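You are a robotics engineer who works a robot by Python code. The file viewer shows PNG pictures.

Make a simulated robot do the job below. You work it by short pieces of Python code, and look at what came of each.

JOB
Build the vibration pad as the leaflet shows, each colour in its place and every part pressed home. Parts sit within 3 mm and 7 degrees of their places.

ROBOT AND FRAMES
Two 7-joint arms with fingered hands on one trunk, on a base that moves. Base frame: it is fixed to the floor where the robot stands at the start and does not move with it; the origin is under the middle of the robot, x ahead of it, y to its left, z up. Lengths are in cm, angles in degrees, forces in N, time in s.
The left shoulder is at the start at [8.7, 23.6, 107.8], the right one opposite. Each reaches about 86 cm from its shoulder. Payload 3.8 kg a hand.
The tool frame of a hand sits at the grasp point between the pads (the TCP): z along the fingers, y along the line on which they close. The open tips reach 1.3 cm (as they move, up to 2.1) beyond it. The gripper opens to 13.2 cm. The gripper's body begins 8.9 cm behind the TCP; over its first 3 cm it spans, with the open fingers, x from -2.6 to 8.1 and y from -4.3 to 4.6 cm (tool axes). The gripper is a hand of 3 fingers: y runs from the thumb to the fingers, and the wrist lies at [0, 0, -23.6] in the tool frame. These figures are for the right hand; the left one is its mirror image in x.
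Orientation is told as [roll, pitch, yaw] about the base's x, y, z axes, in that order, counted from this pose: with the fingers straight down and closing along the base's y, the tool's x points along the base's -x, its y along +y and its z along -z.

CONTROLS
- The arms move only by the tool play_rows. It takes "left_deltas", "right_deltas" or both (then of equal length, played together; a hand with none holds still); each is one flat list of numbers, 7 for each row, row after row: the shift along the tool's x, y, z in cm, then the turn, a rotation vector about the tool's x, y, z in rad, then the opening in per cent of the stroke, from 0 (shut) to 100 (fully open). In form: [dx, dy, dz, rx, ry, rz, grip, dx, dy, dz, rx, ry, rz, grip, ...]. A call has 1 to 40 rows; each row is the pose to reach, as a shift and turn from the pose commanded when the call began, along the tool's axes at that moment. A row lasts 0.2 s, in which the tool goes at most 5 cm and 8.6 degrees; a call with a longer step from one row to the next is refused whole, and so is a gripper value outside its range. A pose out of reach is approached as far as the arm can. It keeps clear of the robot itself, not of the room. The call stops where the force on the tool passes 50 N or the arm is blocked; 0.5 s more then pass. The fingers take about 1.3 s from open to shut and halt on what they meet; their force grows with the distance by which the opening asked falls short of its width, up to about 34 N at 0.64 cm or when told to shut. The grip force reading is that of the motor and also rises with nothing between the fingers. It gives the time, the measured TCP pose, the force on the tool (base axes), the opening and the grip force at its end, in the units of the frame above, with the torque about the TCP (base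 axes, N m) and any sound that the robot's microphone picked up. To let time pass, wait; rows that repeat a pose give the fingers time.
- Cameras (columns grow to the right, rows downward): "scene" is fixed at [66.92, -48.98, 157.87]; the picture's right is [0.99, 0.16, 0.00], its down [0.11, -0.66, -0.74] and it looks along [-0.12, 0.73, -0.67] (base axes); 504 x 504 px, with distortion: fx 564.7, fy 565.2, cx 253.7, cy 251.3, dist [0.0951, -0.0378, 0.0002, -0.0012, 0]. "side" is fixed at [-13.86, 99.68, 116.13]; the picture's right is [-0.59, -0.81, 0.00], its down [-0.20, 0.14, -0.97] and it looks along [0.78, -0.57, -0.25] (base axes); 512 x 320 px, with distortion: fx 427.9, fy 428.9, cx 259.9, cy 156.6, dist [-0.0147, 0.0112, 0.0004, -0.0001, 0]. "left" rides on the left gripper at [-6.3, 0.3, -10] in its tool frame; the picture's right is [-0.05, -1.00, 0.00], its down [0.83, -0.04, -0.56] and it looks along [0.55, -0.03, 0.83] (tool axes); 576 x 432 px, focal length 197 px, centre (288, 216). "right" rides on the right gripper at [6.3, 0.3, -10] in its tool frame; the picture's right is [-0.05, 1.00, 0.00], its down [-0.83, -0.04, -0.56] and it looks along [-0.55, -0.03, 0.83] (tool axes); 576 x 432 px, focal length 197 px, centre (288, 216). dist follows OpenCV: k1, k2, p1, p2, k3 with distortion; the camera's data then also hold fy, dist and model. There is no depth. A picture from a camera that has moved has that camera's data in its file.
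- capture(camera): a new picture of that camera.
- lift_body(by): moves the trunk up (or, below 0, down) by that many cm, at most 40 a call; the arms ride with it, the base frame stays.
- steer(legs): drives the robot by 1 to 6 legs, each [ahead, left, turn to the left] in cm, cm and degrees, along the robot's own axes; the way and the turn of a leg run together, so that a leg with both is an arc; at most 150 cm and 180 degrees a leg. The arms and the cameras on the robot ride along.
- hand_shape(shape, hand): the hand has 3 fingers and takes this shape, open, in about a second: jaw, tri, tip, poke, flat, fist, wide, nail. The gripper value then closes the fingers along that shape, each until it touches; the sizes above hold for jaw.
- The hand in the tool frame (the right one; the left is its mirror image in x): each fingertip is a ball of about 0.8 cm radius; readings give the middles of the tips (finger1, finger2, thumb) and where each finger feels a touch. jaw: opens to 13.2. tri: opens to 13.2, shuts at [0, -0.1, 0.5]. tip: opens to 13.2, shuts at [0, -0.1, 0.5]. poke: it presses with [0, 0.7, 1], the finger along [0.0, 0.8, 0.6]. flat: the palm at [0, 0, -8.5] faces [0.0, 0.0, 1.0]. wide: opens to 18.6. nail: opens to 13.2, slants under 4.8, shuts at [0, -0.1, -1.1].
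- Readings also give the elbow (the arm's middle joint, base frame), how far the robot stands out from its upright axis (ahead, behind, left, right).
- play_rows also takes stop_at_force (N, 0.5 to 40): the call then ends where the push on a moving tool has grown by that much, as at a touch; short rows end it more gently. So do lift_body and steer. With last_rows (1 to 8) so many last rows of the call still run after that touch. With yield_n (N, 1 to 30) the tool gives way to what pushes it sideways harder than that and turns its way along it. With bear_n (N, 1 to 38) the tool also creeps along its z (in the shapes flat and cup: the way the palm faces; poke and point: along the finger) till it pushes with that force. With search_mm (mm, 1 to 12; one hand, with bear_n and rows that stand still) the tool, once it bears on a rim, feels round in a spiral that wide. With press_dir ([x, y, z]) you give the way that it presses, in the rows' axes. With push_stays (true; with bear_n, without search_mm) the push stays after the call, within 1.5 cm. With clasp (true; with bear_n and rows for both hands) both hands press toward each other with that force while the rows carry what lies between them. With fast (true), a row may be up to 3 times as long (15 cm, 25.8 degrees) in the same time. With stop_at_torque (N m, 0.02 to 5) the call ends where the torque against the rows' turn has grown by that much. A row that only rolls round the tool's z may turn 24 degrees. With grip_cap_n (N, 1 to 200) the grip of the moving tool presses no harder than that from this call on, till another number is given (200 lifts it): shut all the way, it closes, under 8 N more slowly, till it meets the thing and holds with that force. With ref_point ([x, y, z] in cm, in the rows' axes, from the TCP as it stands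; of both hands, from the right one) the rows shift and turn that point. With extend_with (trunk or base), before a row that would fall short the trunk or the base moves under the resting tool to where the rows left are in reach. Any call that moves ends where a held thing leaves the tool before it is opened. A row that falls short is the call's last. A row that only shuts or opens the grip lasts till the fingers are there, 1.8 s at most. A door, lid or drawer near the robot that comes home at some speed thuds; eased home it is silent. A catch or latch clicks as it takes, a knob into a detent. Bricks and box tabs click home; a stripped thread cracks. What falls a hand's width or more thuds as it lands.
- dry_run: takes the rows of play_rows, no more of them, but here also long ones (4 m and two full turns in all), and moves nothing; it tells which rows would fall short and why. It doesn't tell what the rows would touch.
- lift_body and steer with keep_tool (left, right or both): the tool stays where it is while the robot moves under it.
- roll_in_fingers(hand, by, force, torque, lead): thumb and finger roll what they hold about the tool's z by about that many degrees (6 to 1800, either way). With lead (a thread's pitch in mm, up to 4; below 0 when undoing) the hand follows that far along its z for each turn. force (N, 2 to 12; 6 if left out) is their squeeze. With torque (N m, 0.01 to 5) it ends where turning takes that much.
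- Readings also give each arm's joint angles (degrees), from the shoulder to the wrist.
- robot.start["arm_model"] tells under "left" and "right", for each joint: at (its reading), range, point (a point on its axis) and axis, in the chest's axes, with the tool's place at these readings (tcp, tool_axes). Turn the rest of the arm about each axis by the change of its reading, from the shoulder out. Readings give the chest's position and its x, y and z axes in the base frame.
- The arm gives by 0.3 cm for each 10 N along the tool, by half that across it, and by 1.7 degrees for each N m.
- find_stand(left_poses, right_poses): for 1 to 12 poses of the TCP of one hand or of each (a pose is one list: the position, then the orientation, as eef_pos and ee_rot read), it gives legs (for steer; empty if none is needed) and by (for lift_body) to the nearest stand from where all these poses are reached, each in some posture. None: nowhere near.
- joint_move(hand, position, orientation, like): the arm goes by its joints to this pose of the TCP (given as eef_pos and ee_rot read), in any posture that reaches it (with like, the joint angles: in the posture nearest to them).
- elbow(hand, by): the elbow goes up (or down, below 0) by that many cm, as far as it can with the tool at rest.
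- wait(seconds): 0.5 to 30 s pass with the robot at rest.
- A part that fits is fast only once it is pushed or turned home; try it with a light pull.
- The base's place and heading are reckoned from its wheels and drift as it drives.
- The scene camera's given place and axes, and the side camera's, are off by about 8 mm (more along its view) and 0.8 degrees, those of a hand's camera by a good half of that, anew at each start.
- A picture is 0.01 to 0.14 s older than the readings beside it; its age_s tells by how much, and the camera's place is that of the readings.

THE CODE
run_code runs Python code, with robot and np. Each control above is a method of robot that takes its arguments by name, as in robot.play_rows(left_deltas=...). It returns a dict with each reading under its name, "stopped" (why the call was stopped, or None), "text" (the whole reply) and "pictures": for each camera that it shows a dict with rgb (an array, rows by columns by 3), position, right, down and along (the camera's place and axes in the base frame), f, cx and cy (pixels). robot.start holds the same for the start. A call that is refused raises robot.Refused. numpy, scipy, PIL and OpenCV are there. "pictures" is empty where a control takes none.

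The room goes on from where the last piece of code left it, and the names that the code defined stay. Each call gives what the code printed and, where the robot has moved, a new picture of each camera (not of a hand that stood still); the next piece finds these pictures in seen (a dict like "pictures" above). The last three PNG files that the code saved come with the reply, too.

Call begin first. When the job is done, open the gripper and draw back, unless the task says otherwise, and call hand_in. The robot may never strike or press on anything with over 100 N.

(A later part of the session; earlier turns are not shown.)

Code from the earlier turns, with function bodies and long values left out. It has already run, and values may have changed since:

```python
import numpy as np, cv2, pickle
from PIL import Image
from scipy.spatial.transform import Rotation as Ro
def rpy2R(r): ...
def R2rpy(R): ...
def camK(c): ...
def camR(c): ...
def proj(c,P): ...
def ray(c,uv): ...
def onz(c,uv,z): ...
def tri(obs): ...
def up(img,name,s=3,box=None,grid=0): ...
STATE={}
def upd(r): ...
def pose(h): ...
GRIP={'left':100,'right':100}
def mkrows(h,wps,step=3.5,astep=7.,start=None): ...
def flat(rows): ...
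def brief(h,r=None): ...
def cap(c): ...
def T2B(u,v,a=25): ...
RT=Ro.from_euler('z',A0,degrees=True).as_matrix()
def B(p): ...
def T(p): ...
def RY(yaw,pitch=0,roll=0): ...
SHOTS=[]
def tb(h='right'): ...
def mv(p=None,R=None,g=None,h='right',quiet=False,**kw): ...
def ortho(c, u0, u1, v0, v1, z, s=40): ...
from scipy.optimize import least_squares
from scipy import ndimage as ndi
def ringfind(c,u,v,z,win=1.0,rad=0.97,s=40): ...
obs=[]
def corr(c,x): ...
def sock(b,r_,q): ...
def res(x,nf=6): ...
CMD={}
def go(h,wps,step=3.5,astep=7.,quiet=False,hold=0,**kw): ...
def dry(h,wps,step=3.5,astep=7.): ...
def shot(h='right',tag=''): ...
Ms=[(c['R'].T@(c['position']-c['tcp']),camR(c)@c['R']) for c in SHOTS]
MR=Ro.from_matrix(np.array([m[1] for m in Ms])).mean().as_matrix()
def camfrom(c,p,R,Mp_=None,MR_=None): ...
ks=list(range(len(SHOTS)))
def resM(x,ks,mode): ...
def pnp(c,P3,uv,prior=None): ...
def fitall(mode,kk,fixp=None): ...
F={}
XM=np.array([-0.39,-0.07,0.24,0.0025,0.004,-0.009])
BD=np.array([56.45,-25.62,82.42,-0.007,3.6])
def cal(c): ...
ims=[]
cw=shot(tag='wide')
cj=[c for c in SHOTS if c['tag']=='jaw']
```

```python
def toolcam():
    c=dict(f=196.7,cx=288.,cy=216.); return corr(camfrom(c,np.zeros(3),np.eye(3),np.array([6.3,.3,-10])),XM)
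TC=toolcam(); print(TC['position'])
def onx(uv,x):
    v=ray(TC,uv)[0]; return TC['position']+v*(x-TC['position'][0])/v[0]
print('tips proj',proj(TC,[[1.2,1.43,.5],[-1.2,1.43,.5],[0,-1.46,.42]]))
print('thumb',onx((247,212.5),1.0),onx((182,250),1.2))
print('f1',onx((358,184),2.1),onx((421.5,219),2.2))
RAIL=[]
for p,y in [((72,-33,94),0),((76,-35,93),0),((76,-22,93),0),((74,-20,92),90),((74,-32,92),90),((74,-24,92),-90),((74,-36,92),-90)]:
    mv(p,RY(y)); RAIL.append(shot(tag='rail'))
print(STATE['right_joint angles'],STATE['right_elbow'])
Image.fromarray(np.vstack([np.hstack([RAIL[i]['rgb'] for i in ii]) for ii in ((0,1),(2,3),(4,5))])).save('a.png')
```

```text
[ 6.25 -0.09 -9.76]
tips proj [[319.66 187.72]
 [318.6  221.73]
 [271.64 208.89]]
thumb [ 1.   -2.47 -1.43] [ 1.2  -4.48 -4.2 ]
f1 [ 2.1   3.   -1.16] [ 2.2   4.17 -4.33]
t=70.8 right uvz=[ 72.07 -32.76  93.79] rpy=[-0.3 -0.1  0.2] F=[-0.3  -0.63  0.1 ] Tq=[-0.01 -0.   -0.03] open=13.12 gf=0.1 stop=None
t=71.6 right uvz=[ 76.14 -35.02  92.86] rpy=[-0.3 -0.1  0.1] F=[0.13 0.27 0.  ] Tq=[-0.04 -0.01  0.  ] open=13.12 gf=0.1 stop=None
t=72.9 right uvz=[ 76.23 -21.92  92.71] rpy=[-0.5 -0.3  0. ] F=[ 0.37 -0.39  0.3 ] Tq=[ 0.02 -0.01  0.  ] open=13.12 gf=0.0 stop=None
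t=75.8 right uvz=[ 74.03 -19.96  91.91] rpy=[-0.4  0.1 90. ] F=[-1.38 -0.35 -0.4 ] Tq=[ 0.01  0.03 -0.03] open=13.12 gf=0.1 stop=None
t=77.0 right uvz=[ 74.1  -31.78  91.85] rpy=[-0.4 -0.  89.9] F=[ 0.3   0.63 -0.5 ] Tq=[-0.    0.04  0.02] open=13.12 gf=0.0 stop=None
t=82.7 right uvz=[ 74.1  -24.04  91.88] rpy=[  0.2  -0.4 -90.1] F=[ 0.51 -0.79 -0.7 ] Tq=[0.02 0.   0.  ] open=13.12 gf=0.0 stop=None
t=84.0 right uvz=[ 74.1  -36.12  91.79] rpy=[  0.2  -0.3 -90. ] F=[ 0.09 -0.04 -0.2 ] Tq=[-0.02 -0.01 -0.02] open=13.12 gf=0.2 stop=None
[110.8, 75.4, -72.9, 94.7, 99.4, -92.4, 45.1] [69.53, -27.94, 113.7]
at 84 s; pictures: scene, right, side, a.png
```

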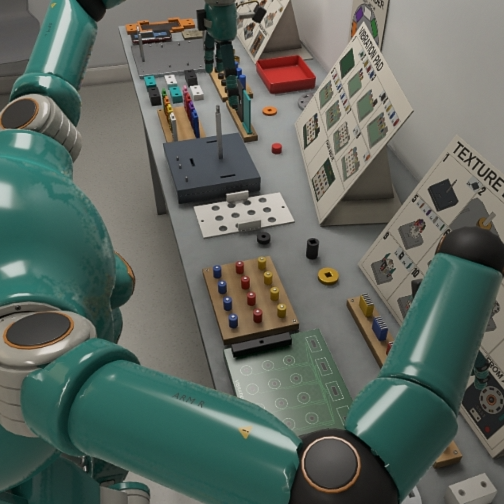

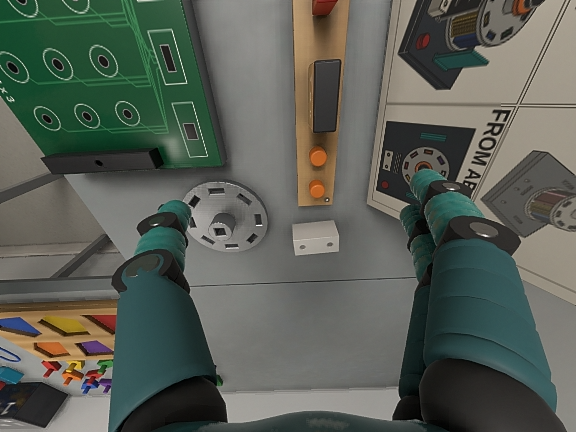

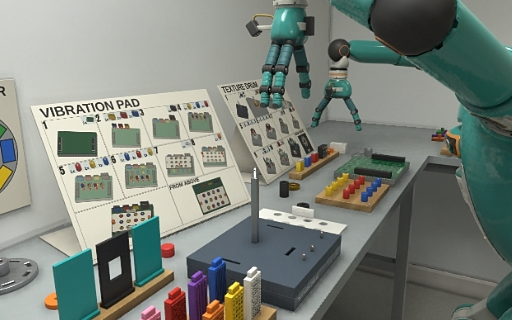

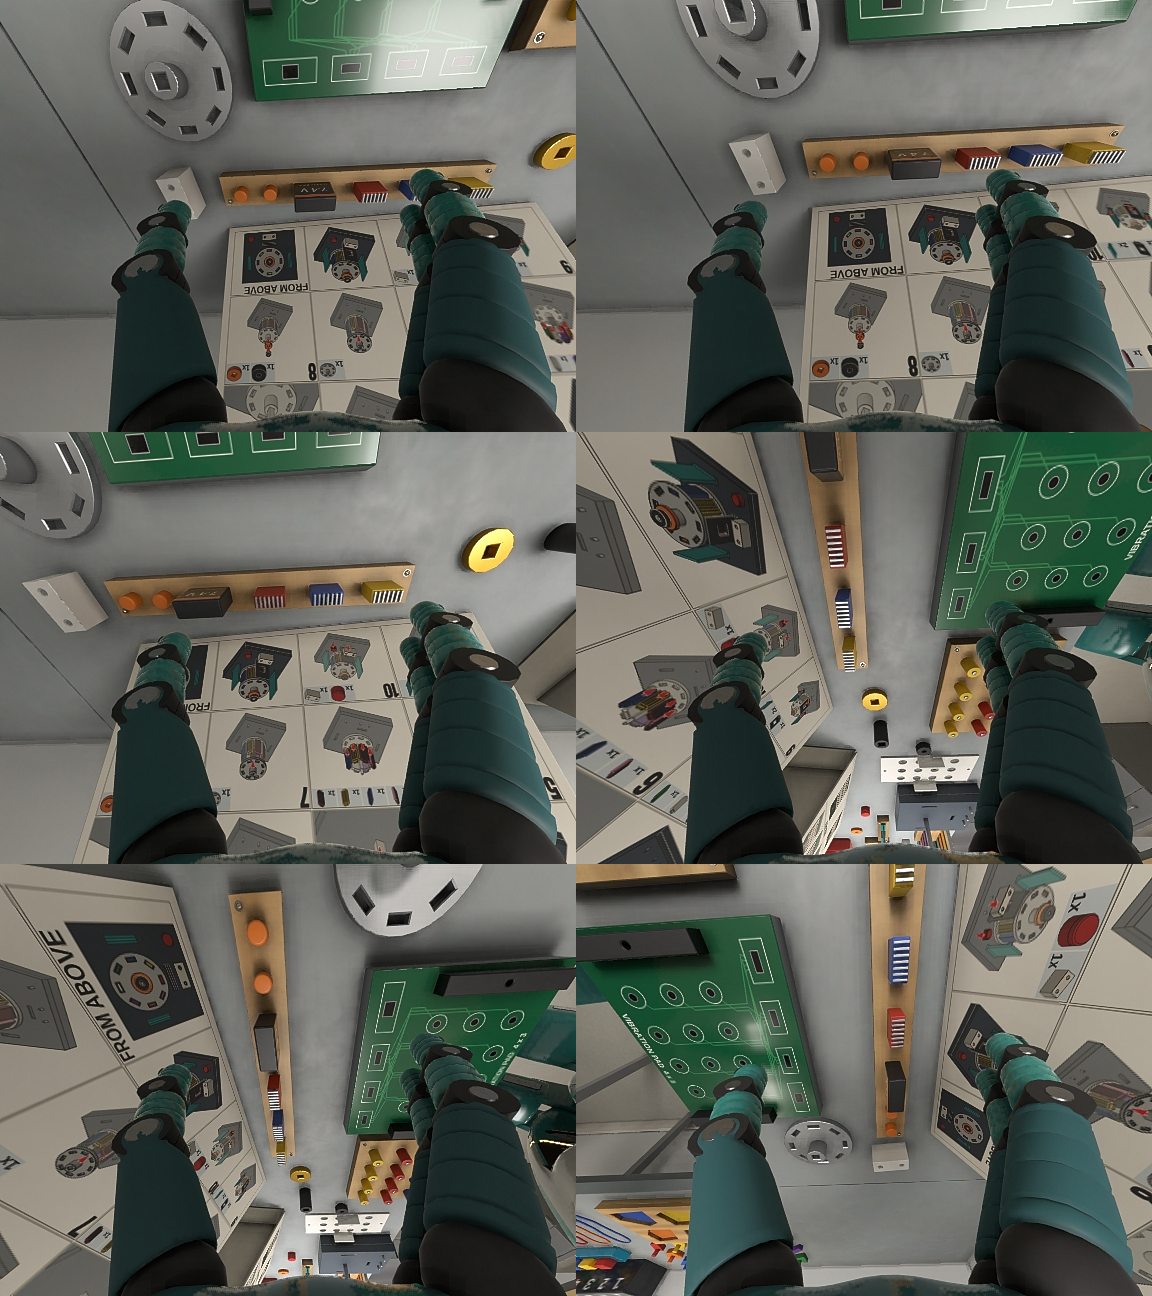

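```python
RC=[cal(c) for c in RAIL]
up(RC[2],'a.png',4.4,(100,115,420,200),grid=10)
up(RC[0],'b.png',4.8,(210,145,500,225),grid=10)
i1=up(RC[3],None,4,(215,0,315,250),grid=10); i2=up(RC[5],None,4,(270,0,370,250),grid=10); i3=up(RC[6],None,4,(270,0,370,250),grid=10)
Image.fromarray(np.hstack([i1,i2,i3])).save('c.png')
```

```text
at 84 s; pictures: a.png, b.png, c.png
```

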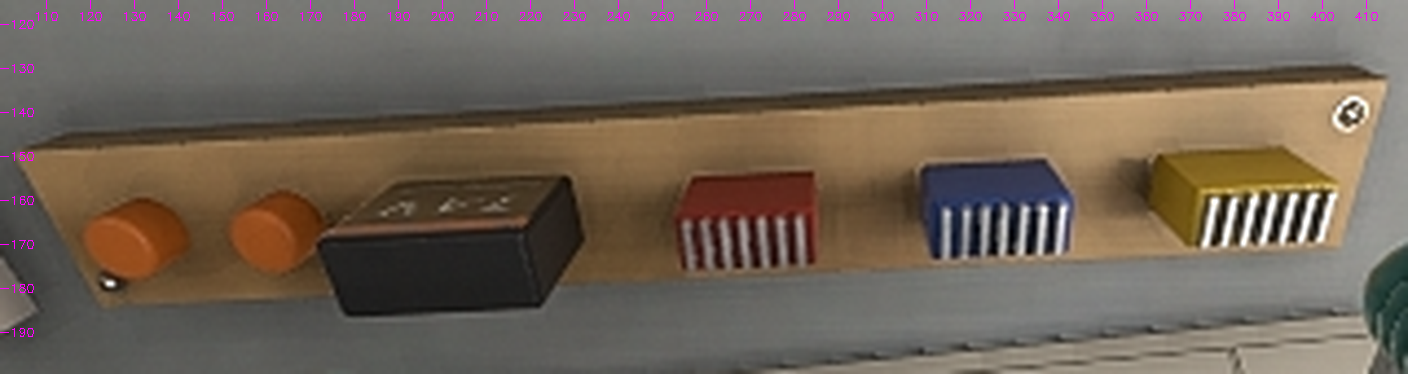

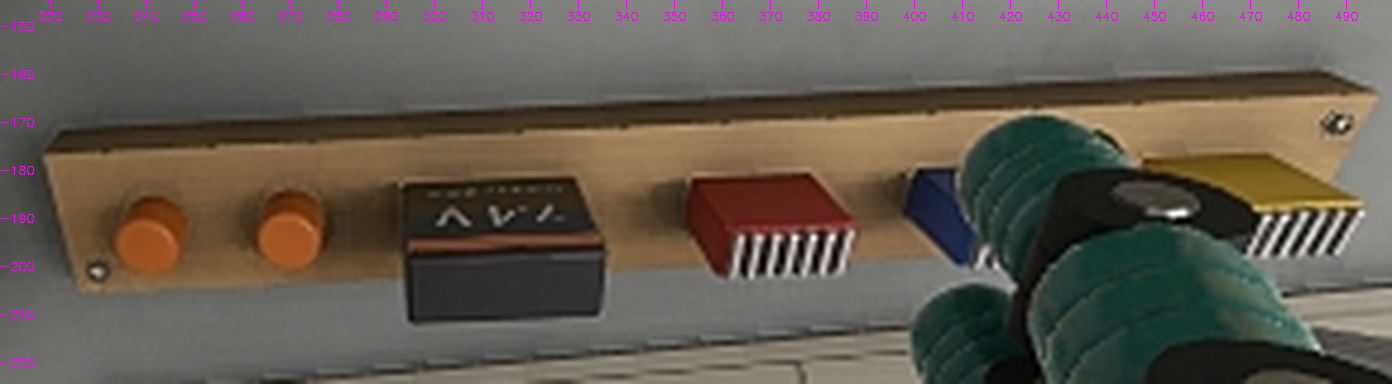

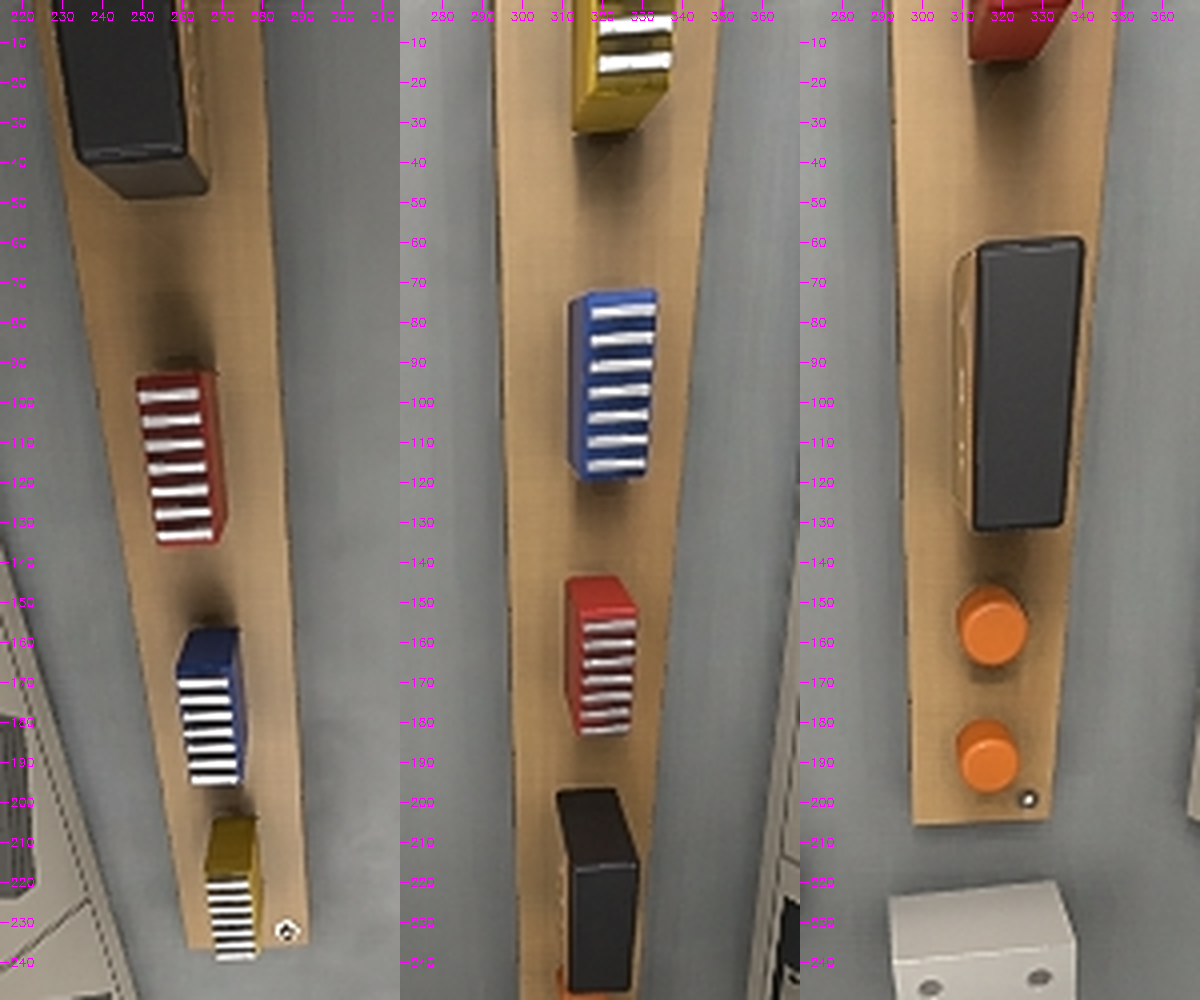

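```python
def px(X,Y,x0,y0,s): return (x0+X/s-.5,y0+Y/s-.5)
a=lambda X,Y:(RC[2],px(X,Y,100,115,4.4)); b=lambda X,Y:(RC[0],px(X,Y,210,145,4.8))
c3=lambda X,Y:(RC[3],px(X,Y,215,0,4)); c5=lambda X,Y:(RC[5],px(X-400,Y,270,0,4)); c6=lambda X,Y:(RC[6],px(X-800,Y,270,0,4))
def tt(n,o):
    X,e=tri(o); print(n,T(X),np.array(e).ravel()); return T(X)
tt('screwL',[a(1350,113),b(1337,123),c3(287,931)])
tt('screwR',[a(110,283),b(98,271),c6(1028,799)])
tt('bat FR',[a(317,238),b(406,252),c6(973,530)])
tt('bat FL',[a(530,230),b(604,246),c6(978,243),c5(567,868),c3(187,152)])
tt('bat BL',[a(540,306),b(600,316),c6(1084,238),c5(637,864),c3(78,157)])
tt('bat BR',[a(345,317),b(409,323),c6(1062,527)])
tt('pinR',[a(118,246),b(147,248),c6(989,766)])
tt('pinL',[a(265,238),b(289,241),c6(994,632)])
tt('red top FR',[a(677,218),b(729,232),c3(200,372)])
tt('red top FL',[a(818,213),b(855,226),c5(581,618)])
tt('red bot FL',[a(815,171),b(811,173),c5(566,578)])
tt('blue top FL',[a(1074,200),c5(585,292)])
tt('blue bot FR',[a(921,164),b(908,169),c3(238,628)])
tt('yel bot FR',[a(1157,152),b(1143,158),c3(256,817),c5(572,132)])
tt('yel top FL',[a(1340,186),b(1362,200)])
ims=[ortho(RC[i],74,81,-44,-8,z,38) for i,z in ((2,82),(2,84.6),(5,84.6),(3,84.6))]
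Image.fromarray(np.vstack(ims)).save('a.png')
```

```text
screwL [ 75.37 -10.7   82.1 ] [ 0.1 -0.   0.1  0.  -0.  -0.1]
screwR [ 77.79 -41.    81.96] [ 0.2 -0.  -0.3  0.4 -0.3 -0.2]
bat FR [ 75.74 -32.93  85.55] [ 0.2  0.2 -0.8  0.4 -0.8 -1.1]
bat FL [ 75.72 -28.63  85.7 ] [-1.7 -0.2 -0.2  0.2 -1.5 -1.4  0.5 -0.9 -1.2  0.2]
bat BL [ 77.37 -28.66  85.81] [-0.1  0.2 -0.6 -0.2 -1.4 -1.6  0.1  0.2 -1.4  0.1]
bat BR [ 77.42 -32.92  85.74] [-0.2  0.2 -0.7  0.2 -0.3 -1.3]
pinR [ 76.47 -39.19  83.24] [ 0.1  0.5 -0.4  0.  -0.5 -0.5]
pinL [ 76.53 -35.73  83.14] [ 0.1  0.6 -0.4 -0.  -0.6 -0.6]
red top FR [ 75.93 -25.71  84.9 ] [-0.7 -0.1 -0.2 -0.1 -0.3  1.3]
red top FL [ 76.05 -22.83  84.75] [-1.3  0.   0.4  0.1 -0.  -1.1]
red bot FL [ 76.02 -22.8   81.95] [ 0.2  0.  -0.1  0.  -0.1  0.1]
blue top FL [ 76.12 -17.31  84.58] [ 0.4 -0.4  0.5  0.6]
blue bot FR [ 76.02 -20.33  81.89] [-0.   0.1  0.8 -0.4 -0.6 -0.7]
yel bot FR [ 76.06 -14.81  81.96] [ 0.3  0.2  0.  -0.1 -0.5 -0.1 -0.9  0.5]
yel top FL [ 76.11 -11.92  84.67] [ 0.2 -0.4 -0.3  0.3]
at 84 s; pictures: a.png
```

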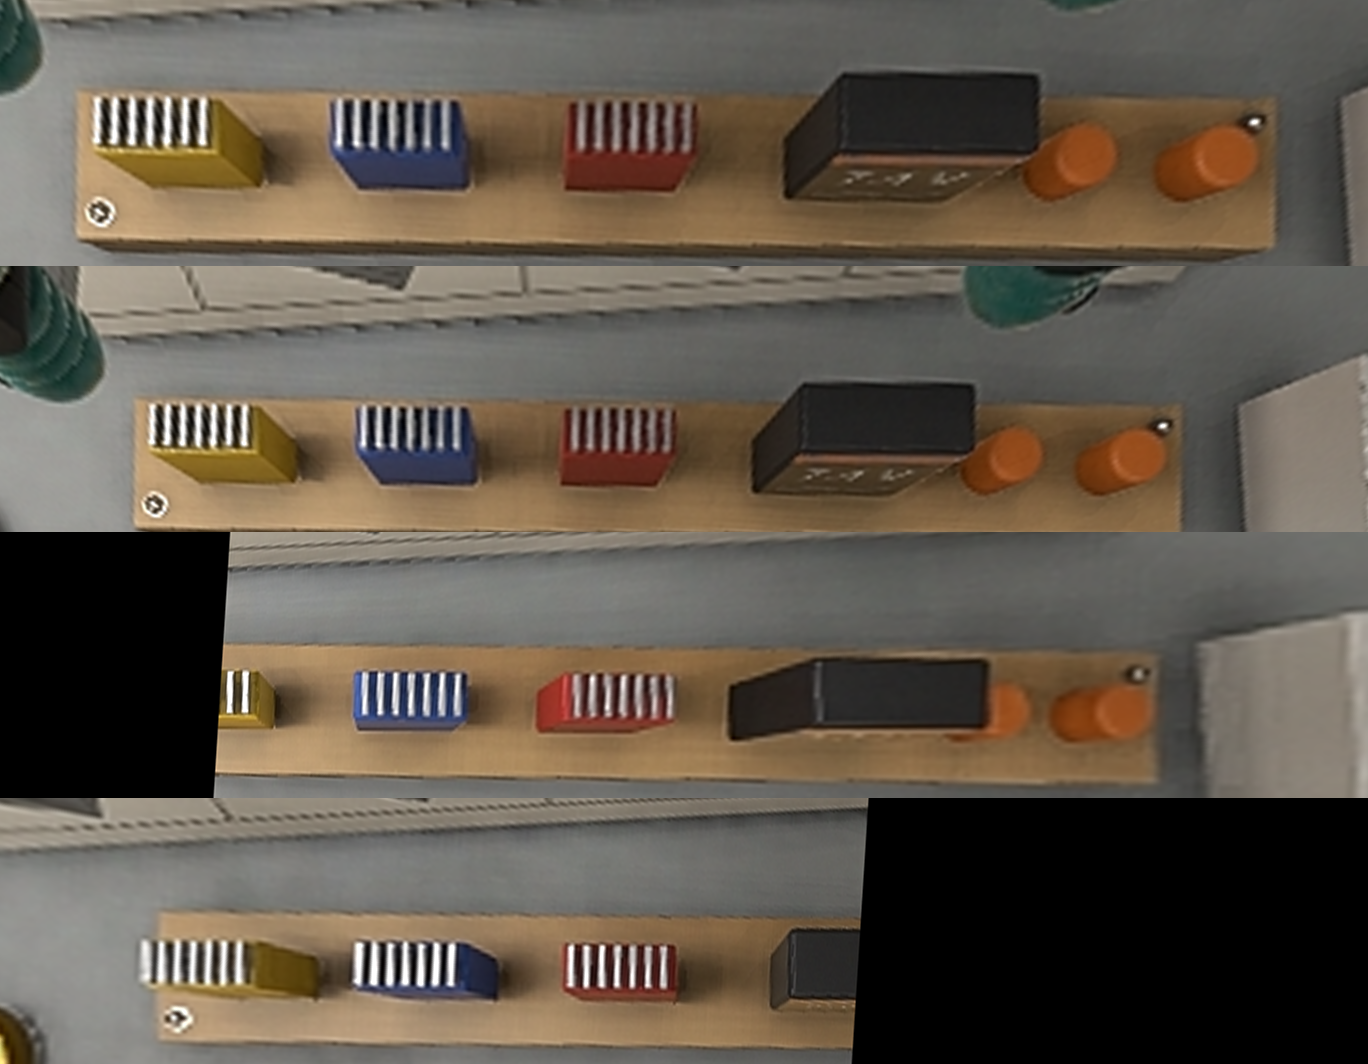

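```python
BD[3]=-0.006
def boardcam(c,minn=3,verbose=False):
    c0=cal(c); P3=[];uv=[]
    for r_ in range(3):
        for q in range(4):
            s_=sock(BD,r_,q); o=ringfind(c0,s_[0],s_[1],s_[2],win=0.45,rad=0.945)
            if o and o[1]>0.5: P3.append(B(s_)); uv.append(o[0])
    if len(P3)<minn: return c0,None
    cc,e=pnp(c0,np.array(P3),np.array(uv),prior=(0.1,0.003))
    if verbose: print('rings',len(P3),'rms',round(e,2),'shift',T(cc['position']-c0['position']))
    return cc,e
BC=[boardcam(SHOTS[k])[0] for k in range(1,23)]
ims=np.array([ortho(c,49,69,-37.6,-13.6,BD[2],55) for c in BC])
BM=np.median(ims,0).astype(np.uint8)
im=BM.copy()
for v in range(-37,-13):
    X=int((-13.6-v)*55); cv2.line(im,(X,0),(X,10),(255,0,255),1); cv2.putText(im,str(v),(X-14,24),0,.4,(255,0,255),1)
for u in range(50,69):
    Y=int((69-u)*55); cv2.line(im,(0,Y),(10,Y),(255,0,255),1); cv2.putText(im,str(u),(12,Y+4),0,.4,(255,0,255),1)
Image.fromarray(im).save('a.png')
g=BM.astype(float); dark=(abs(g[...,1]-g[...,0])<14)&(g.max(2)<75)
lab,n=ndi.label(ndi.binary_opening(dark,iterations=3))
for i,sl in enumerate(ndi.find_objects(lab)):
    m=lab==i+1; yy,xx=np.nonzero(m)
    if 200<m.sum()<6000: print(np.array([69-yy.mean()/55,-13.6-xx.mean()/55, yy.std()*12**.5/55,xx.std()*12**.5/55]))
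```

```text
[ 65.04 -32.81   0.87   1.27]
[ 65.13 -18.16   0.47   1.44]
[ 65.11 -22.86   0.49   1.45]
[ 65.07 -27.59   0.51   1.46]
[ 60.1  -20.23   0.48   0.51]
[ 60.07 -23.84   0.51   0.52]
[ 60.05 -27.45   0.52   0.53]
[ 60.03 -31.06   0.54   0.55]
[ 56.69 -15.51   0.58   0.27]
[ 56.46 -23.82   0.51   0.52]
[ 56.44 -27.42   0.53   0.54]
[ 56.57 -20.31   0.34   0.33]
[ 56.42 -31.03   0.54   0.55]
[ 52.85 -23.79   0.5    0.52]
[ 52.83 -27.4    0.53   0.54]
[ 52.81 -31.01   0.54   0.54]
at 84 s; pictures: a.png
```

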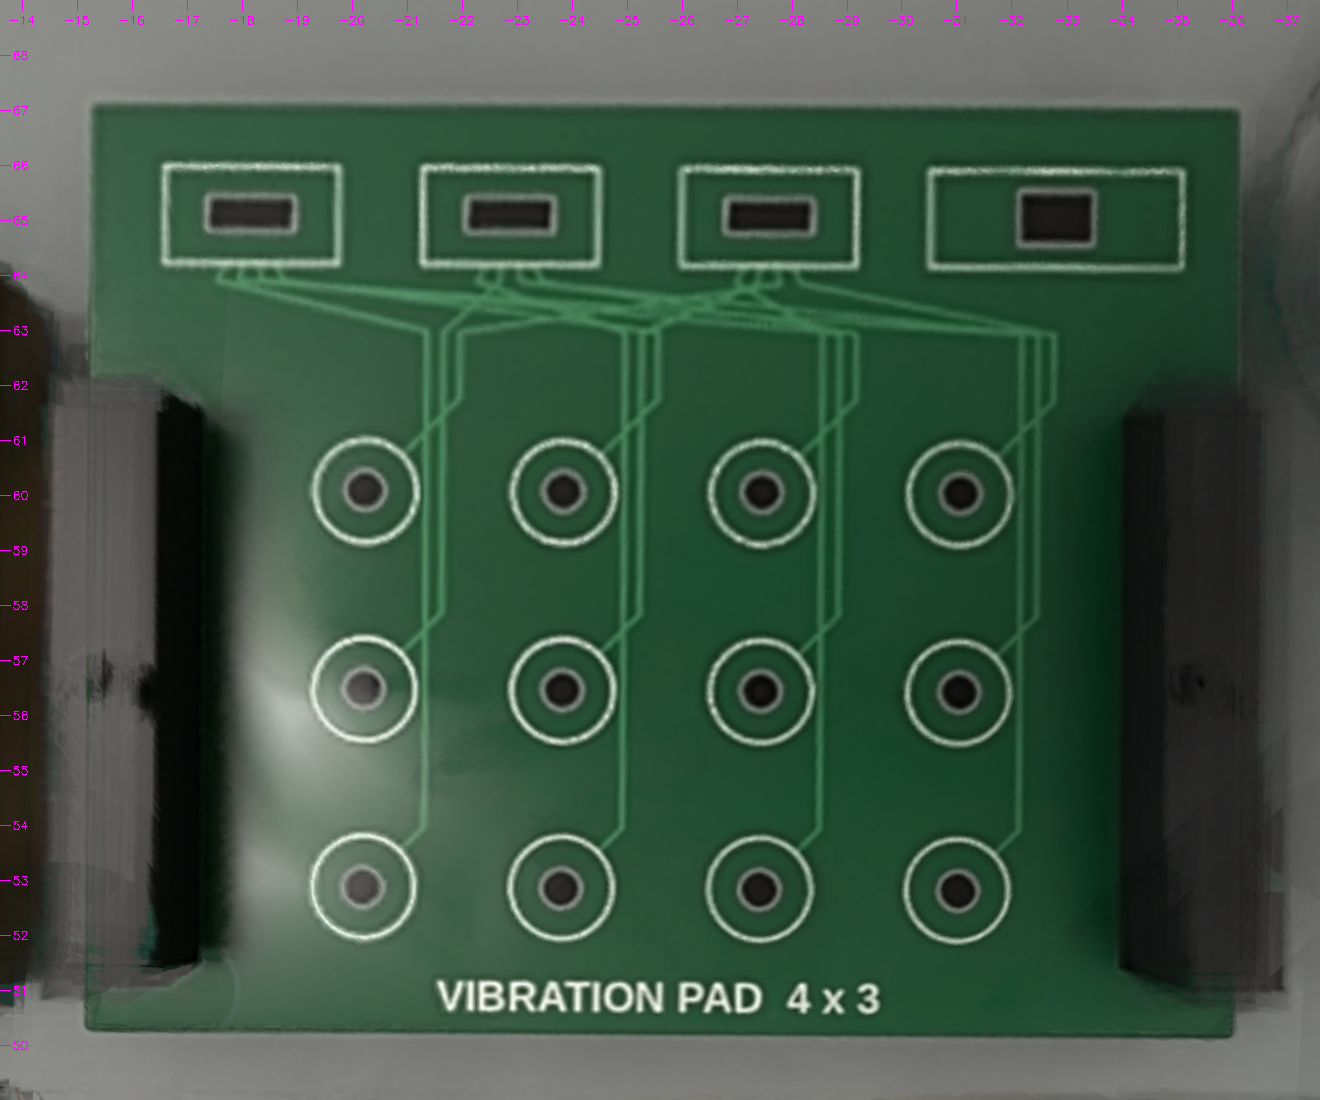

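```python
SLOT={'blue':(65.13,-18.16),'red':(65.11,-22.86),'yellow':(65.07,-27.59),'bat':(65.04,-32.81)}
def darkspot(c,u,v,z,win=0.8,sg=0.15):
    im=ortho(c,u-win,u+win,v-win,v+win,z,40).astype(np.float32).mean(2)
    if (im==0).mean()>.05: return None
    g=cv2.GaussianBlur(im,(0,0),sg*40)-cv2.GaussianBlur(im,(0,0),sg*80); g[:8]=g[-8:]=0; g[:,:8]=g[:,-8:]=0
    j,i=np.unravel_index(g.argmin(),g.shape); return proj(c,B([u+win-j/40,v+win-i/40,z]))[0],g.min()
HOLE={}
for nm,v in (('L',-16.5),('R',-34.75)):
    o=[]
    for c in BC:
        d=darkspot(c,56.45,v,83.9,win=.6)
        if d and d[1]<-5: o.append((c,d[0]))
    for it in range(3):
        X,e=tri(o); o=[oo for oo,ee in zip(o,e) if np.hypot(*ee)<[4,2,1.2][it]]
    X,e=tri(o); print(nm,len(o),T(X),np.std(e)); HOLE[nm]=T(X)
mv((70,-30,95),RY(-45)); 
TR=[]
for p,y in [((58,-5,94),0),((60,-5,91),0),((58,-4,91),-90),((58,-6,91),60),((60,8,93),30)]:
    mv(p,RY(y)); TR.append(shot(tag='tray'))
print(STATE['right_joint angles'],STATE['right_elbow'], T(pose('left')[0]))
Image.fromarray(np.vstack([np.hstack([TR[i]['rgb'] for i in ii]) for ii in ((0,1),(2,3))])).save('a.png')
```

```text
L 7 [ 56.52 -16.48  83.84] 0.35549620394655146
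R 19 [ 56.39 -34.69  83.9 ] 0.16179395946251998
t=85.8 right uvz=[ 70.16 -29.95  94.91] rpy=[  0.   -0.7 -44.8] F=[ 0.82 -0.38  0.7 ] Tq=[ 0.04 -0.02  0.02] open=13.12 gf=0.1 stop=None
t=87.8 right uvz=[58.11 -5.02 93.82] rpy=[-0.7 -0.4 -0.2] F=[ 0.48  0.55 -0.5 ] Tq=[-0.04 -0.01  0.  ] open=13.12 gf=0.0 stop=None
t=88.6 right uvz=[60.16 -4.95 90.63] rpy=[-0.5 -0.3 -0.2] F=[-0.12 -0.5  -0.4 ] Tq=[ 0.   -0.02  0.01] open=13.12 gf=0.0 stop=None
t=91.7 right uvz=[58.21 -3.95 90.71] rpy=[  0.2  -0.4 -90.2] F=[ 0.15 -0.4   0.  ] Tq=[-0.   -0.01 -0.03] open=13.12 gf=0.0 stop=None
t=96.4 right uvz=[58.11 -5.97 90.83] rpy=[-0.1  0.1 60.1] F=[-1.79  0.17  0.  ] Tq=[0.01 0.   0.02] open=13.12 gf=0.2 stop=None
t=97.8 right uvz=[60.11  8.13 92.53] rpy=[-0.4 -0.1 29.8] F=[-0.3   1.02  0.  ] Tq=[-0.01  0.04  0.02] open=13.12 gf=0.1 stop=None
[125.9, 12.8, -69.9, 77.9, 95.7, -95.8, -27.1] [62.11, 5.05, 113.17] [ 61.56  27.17 107.92]
at 98 s; pictures: scene, right, side, a.png
```

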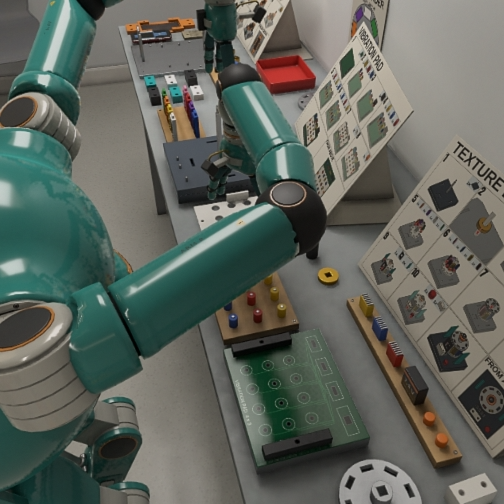

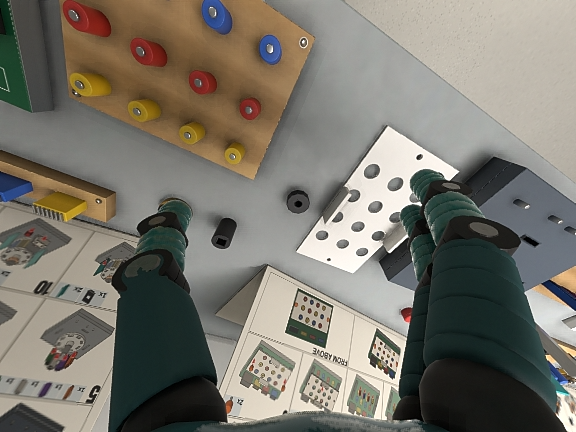

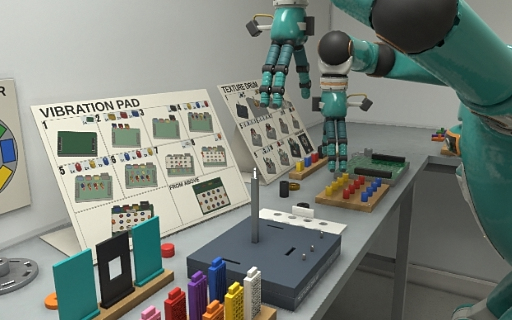

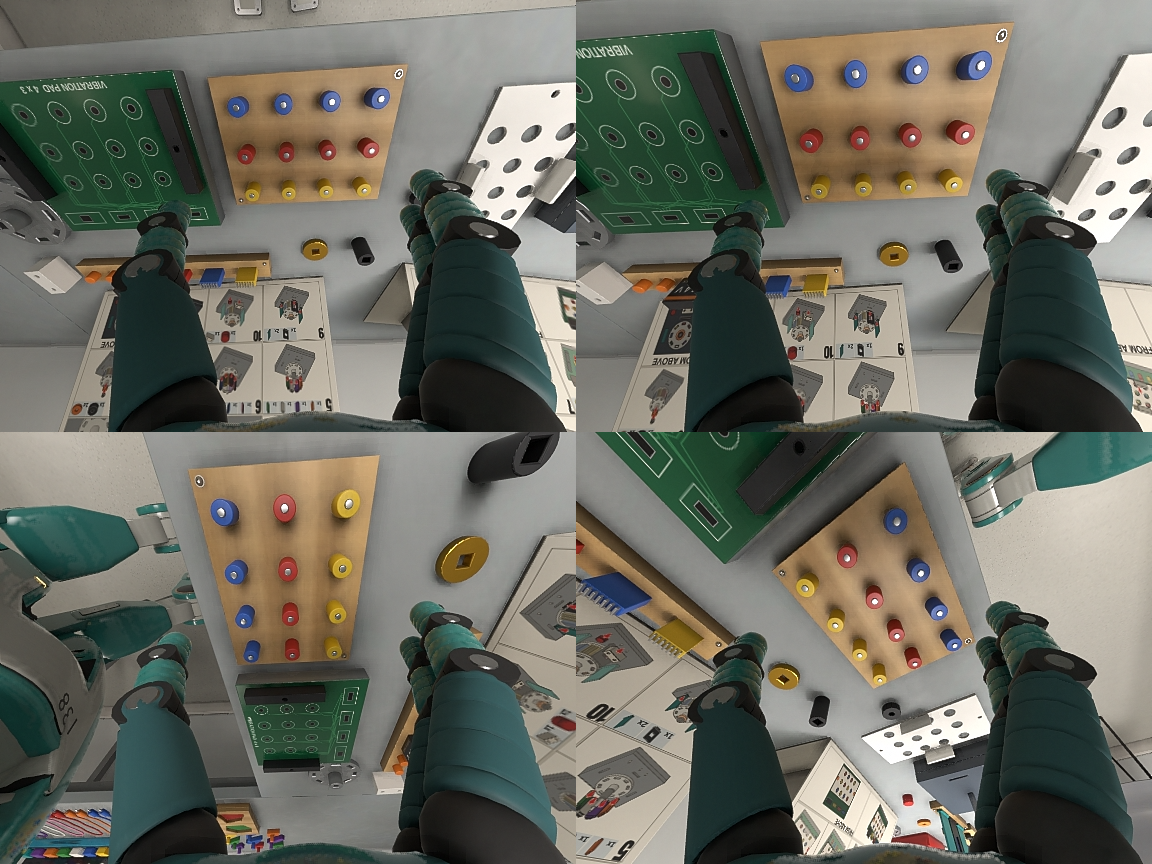

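```python
TRC=[cal(c) for c in TR]
def dotfind(c,u,v,z,win=0.9):
    im=ortho(c,u-win,u+win,v-win,v+win,z,40).astype(np.float32)
    if (im.sum(2)==0).mean()>.05: return None
    sat=(im.max(2)-im.min(2))/(im.max(2)+5)
    n=24; yy,xx=np.mgrid[-n:n+1,-n:n+1]; rr=np.hypot(xx,yy)/40
    t=(1/(1+np.exp(-(rr-.24)/.04))).astype(np.float32); mask=(rr<0.58)
    t=(t-t[mask].mean())*mask
    m=ndi.correlate(sat,t,mode='nearest')/np.abs(t).sum()*2
    k=int(0.35*40); m[:k]=m[-k:]=-9; m[:,:k]=m[:,-k:]=-9
    j,i=np.unravel_index(m.argmax(),m.shape)
    return proj(c,B([u+win-j/40,v+win-i/40,z]))[0],m.max()
print(tri([(TRC[0],(237,107)),(TRC[1],(218,77)),(TRC[2],(249,223))])[0]@RT, tri([(TRC[0],(380,97)),(TRC[1],(408,64)),(TRC[2],(221,80))])[0]@RT,tri([(TRC[0],(252,194)),(TRC[1],(241,191)),(TRC[2],(335,222))])[0]@RT)
X,e=tri([(TRC[0],(399,73.5)),(TRC[1],(425.5,35)),(TRC[2],(199,49))]);print('screw',T(X),e)
ims=[ortho(c,50,66,-15,5,84.2,30) for c in TRC[:4]]
Image.fromarray(np.vstack([np.hstack(ims[:2]),np.hstack(ims[2:])])).save('a.png')
```

```text
[53.29 -9.86 83.55] [53.44  2.73 83.85] [ 62.14 -10.03  83.71]
screw [51.82  4.69 81.78] [array([-0.2, -0.1]), array([-0.5,  0.9]), array([-0.7, -0.4])]
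at 98 s; pictures: a.png
```

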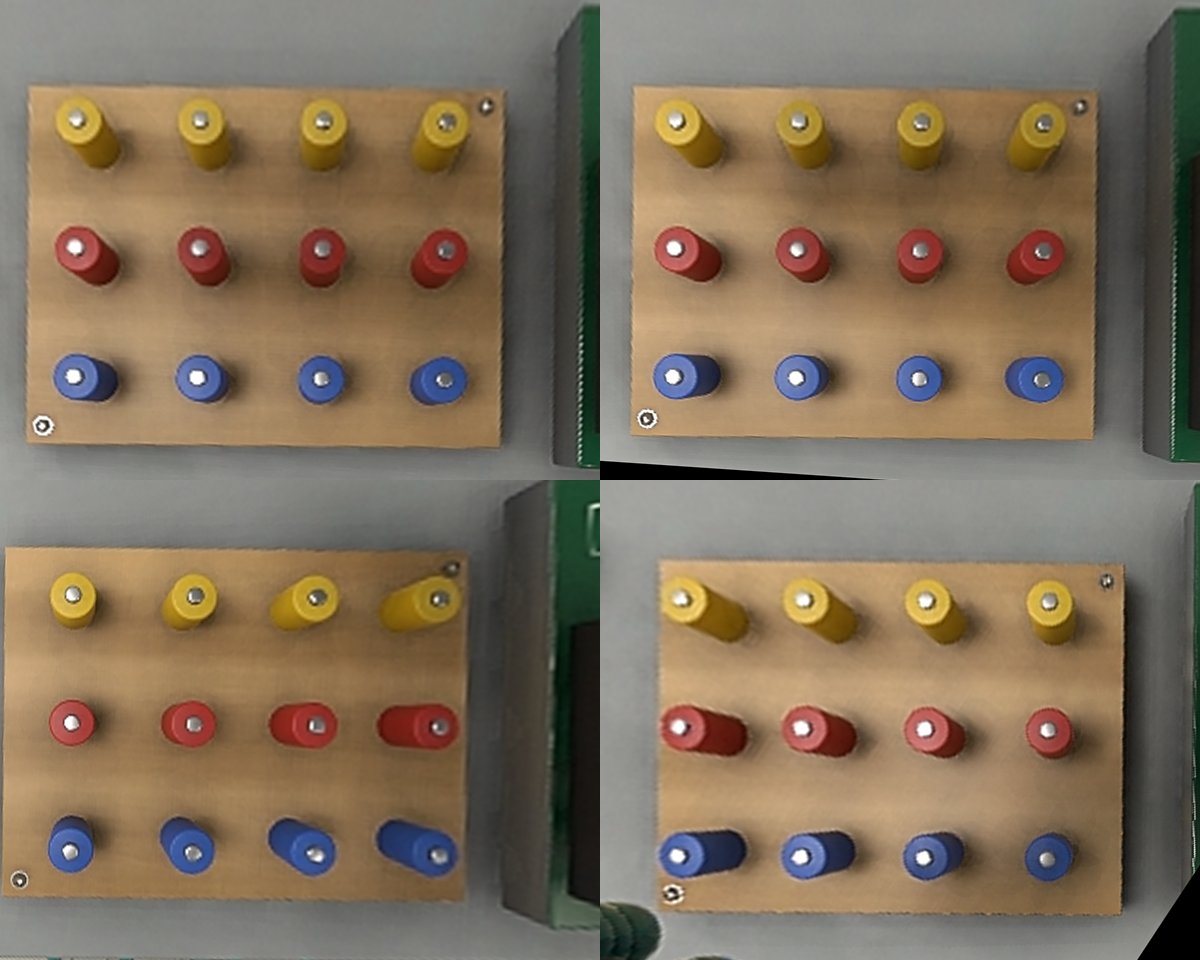

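```python
mo=[]
for k,c in enumerate(TRC):
    for r_ in range(3):
        for q in range(4):
            d=dotfind(c,62.0-4.3*r_,2.5-4.1*q,84.2)
            if d and d[1]>0.25: mo.append((k,r_,q,d[0]))
def mpos(b,r_,q):
    a=b[3];du=b[4]*(1-r_);dv=b[5]*(1.5-q)
    return np.array([b[0]+du*np.cos(a)-dv*np.sin(a),b[1]+du*np.sin(a)+dv*np.cos(a),b[2]])
def f(x):
    cs=[corr(c,x[6+6*k:12+6*k]) for k,c in enumerate(TRC)]
    return np.r_[np.concatenate([proj(cs[k],B(mpos(x,r_,q)))[0]-uv for k,r_,q,uv in mo])/0.4,(x[6:].reshape(-1,6)/[.05,.05,.05,.002,.002,.002]).ravel()]
s=least_squares(f,np.r_[57.7,-3.65,84.2,0,4.3,4.1,np.zeros(30)],loss='soft_l1',x_scale='jac'); TG=s.x[:6].copy()
print(len(mo),np.round(TG,3),np.std(f(s.x)[:2*len(mo)])*.4); print(s.x[6:].reshape(-1,6))
def orthov(c,u,v0,v1,z0,z1,s=40):
    zs=np.arange(z1,z0,-1/s); vs=np.arange(v1,v0,-1/s); Z,V=np.meshgrid(zs,vs,indexing='ij')
    Pn=np.c_[np.full(Z.size,u),V.ravel(),Z.ravel()]@RT.T
    uv=proj(c,Pn).reshape(Z.shape+(2,)).astype(np.float32)
    return cv2.remap(np.ascontiguousarray(c['rgb']),uv[...,0],uv[...,1],cv2.INTER_CUBIC)
def circ(c,p,rad,n=40):
    t=np.linspace(0,2*np.pi,n); return proj(c,(np.array(p)+np.c_[rad*np.cos(t),rad*np.sin(t),0*t])@RT.T)
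def draw(c,polys,box,s,name=None,col=(255,0,255)):
    im=up(c,None,s,box).copy(); x0,y0=max(int(box[0]),0),max(int(box[1]),0)
    for P_ in polys: cv2.polylines(im,[np.round(((np.array(P_)-[x0,y0]+.5)*s-.5)*16).astype(np.int32)],False,col,1,cv2.LINE_AA,4)
    if name: Image.fromarray(im).save(name)
    return im
pl=[]
for r_ in range(3):
    for q in range(4):
        p=mpos(TG,r_,q)
        for z in (81.95,84.1): pl.append(circ(TRC[4],[p[0],p[1],z],0.75))
draw(TRC[4],pl,(50,0,330,190),5,'a.png')
mv((66,-12,95),RY(-45))
```

```text
56 [57.8  -3.62 83.82 -0.01  4.39  4.19] 0.11002341356747372
[[ 0.02 -0.03  0.   -0.   -0.    0.  ]
 [-0.02  0.    0.02  0.    0.   -0.  ]
 [-0.03 -0.01 -0.02 -0.    0.    0.  ]
 [-0.01 -0.01  0.02 -0.    0.   -0.  ]
 [-0.03  0.06 -0.04  0.    0.    0.  ]]
t=100.6 right uvz=[ 66.16 -11.9   94.68] rpy=[ -0.   -0.6 -44.9] F=[-0.82  0.38 -1.1 ] Tq=[-0.01  0.03  0.  ] open=13.12 gf=0.1 stop=None
at 101 s; pictures: scene, right, side, a.png
```

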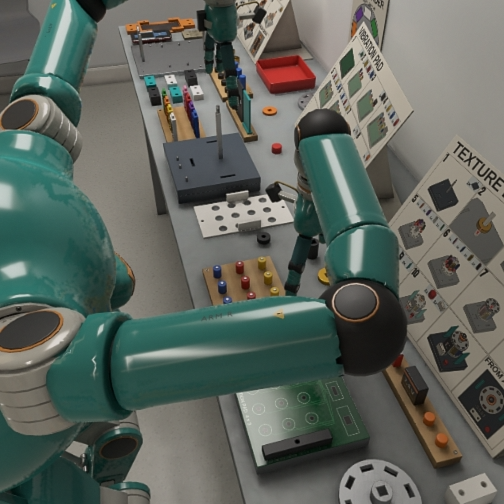

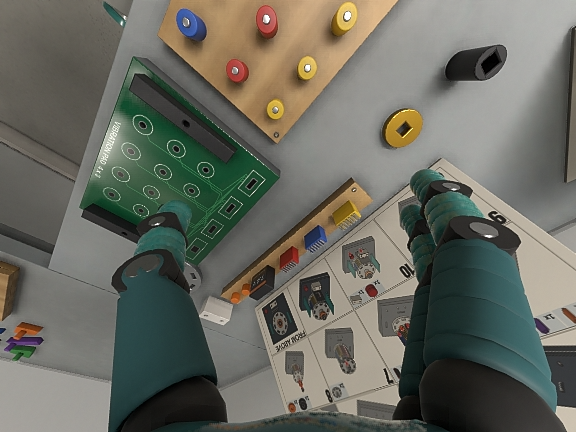

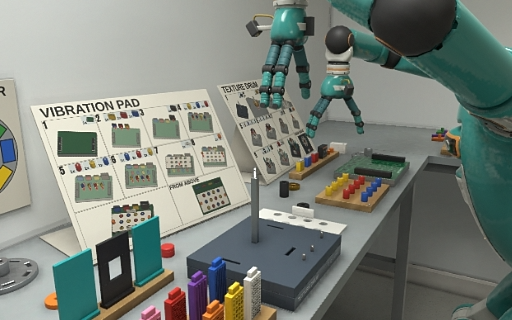

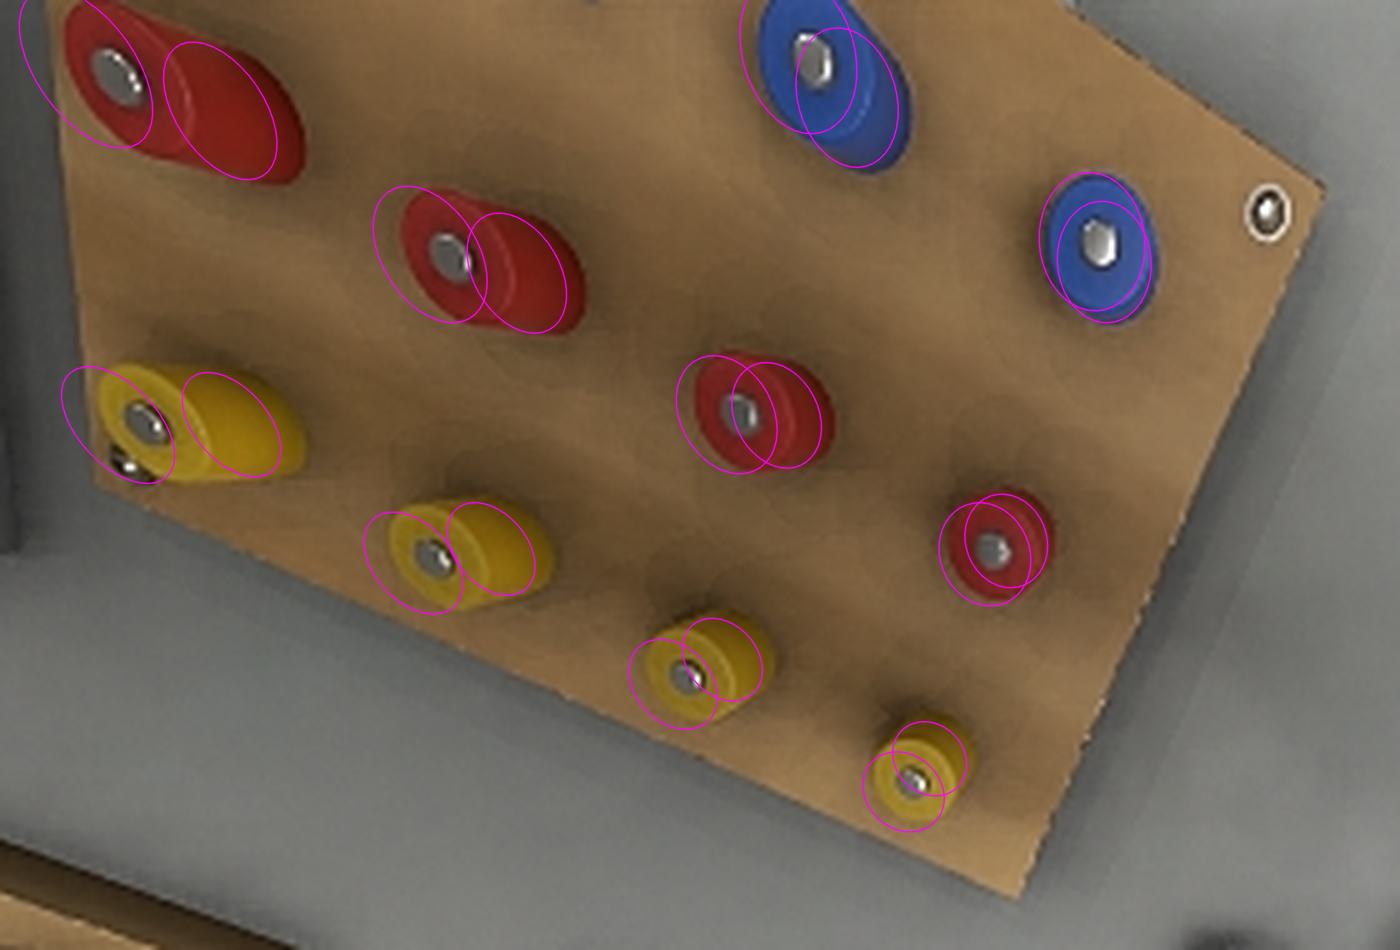

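```python
NC={'right':1,'left':1}
def blend(h,alpha):
    p,R=pose(h); p0,Ra=CMD[h]
    CMD[h]=(p0+alpha*(p-p0),Ro.from_rotvec(alpha*Ro.from_matrix(R@Ra.T).as_rotvec()).as_matrix()@Ra)
def go(h,wps,step=3.5,astep=7.,quiet=False,hold=0,free=True,**kw):
    rows=mkrows(h,wps,step,astep,start=CMD[h]); rows+= [rows[-1]]*hold
    r=robot.play_rows(**{h+'_deltas':flat(rows)},**kw); upd(r); GRIP[h]=rows[-1][6]
    p0,Ra=CMD[h]; l=np.array(rows[-1])
    if r['stopped'] or 'bear_n' in kw or 'yield_n' in kw: CMD[h]=pose(h); NC[h]=1
    else:
        CMD[h]=(p0+Ra@l[:3],Ra@Ro.from_rotvec(l[3:6]).as_matrix())
        if free and np.linalg.norm(l[:3])+10*np.linalg.norm(l[3:6])>0.5 and np.linalg.norm(STATE[h+'_ft_force'])<2.5:
            NC[h]+=1; blend(h,max(1/NC[h],0.25))
    if not quiet: brief(h)
    return r
# one-off correction of the tracked command from the last shots
dp=np.mean([cal(c)['tp']-c['cmd'][0] for c in SHOTS[-12:]],0); dr=np.mean([Ro.from_matrix(cal(c)['tR']@c['cmd'][1].T).as_rotvec() for c in SHOTS[-12:]],0)
print(T(dp),np.degrees(T(dr)))
CMD['right']=(CMD['right'][0]+dp,Ro.from_rotvec(dr).as_matrix()@CMD['right'][1]); NC['right']=8
def boxpolys(c,ctr,du,dv,z0,z1,Rm=None):
    P_=np.array([[ctr[0]+a*du/2,ctr[1]+b*dv/2,z] for z in (z0,z1) for a,b in ((-1,-1),(-1,1),(1,1),(1,-1))])
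    q=proj(c,P_@RT.T); return [q[[0,1,2,3,0]],q[[4,5,6,7,4]]]+[q[[i,i+4]] for i in range(4)]
DRV={'yellow':(76.62,-13.35),'blue':(76.6,-18.82),'red':(76.58,-24.27),'bat':(76.56,-30.78)}
mv((76.6,-18.82,93),RY(-90.3),28)
mv((76.6,-18.82,87.5))
c=cal(shot(tag='hover'))
draw(c,boxpolys(c,DRV['blue'],1.1,2.9,81.95,84.65)+boxpolys(c,DRV['red'],1.1,2.9,81.95,84.65),(220,90,380,260),6,'a.png')
print(T(c['tp']))
```

```text
[ 0.14  0.06 -0.22] [-0.33 -0.24 -0.04]
t=102.5 right uvz=[ 76.48 -18.84  93.08] rpy=[ -0.2  -0.1 -90.3] F=[-0.35 -0.28 -0.2 ] Tq=[0.   0.03 0.02] open=4.27 gf=2.8 stop=None
t=103.3 right uvz=[ 76.6  -18.94  87.33] rpy=[  0.   -0.2 -90.4] F=[ 0.5  -0.12 -0.5 ] Tq=[ 0.01 -0.    0.02] open=3.66 gf=0.0 stop=None
[ 76.61 -18.92  87.31]
at 103 s; pictures: scene, right, side, a.png
```

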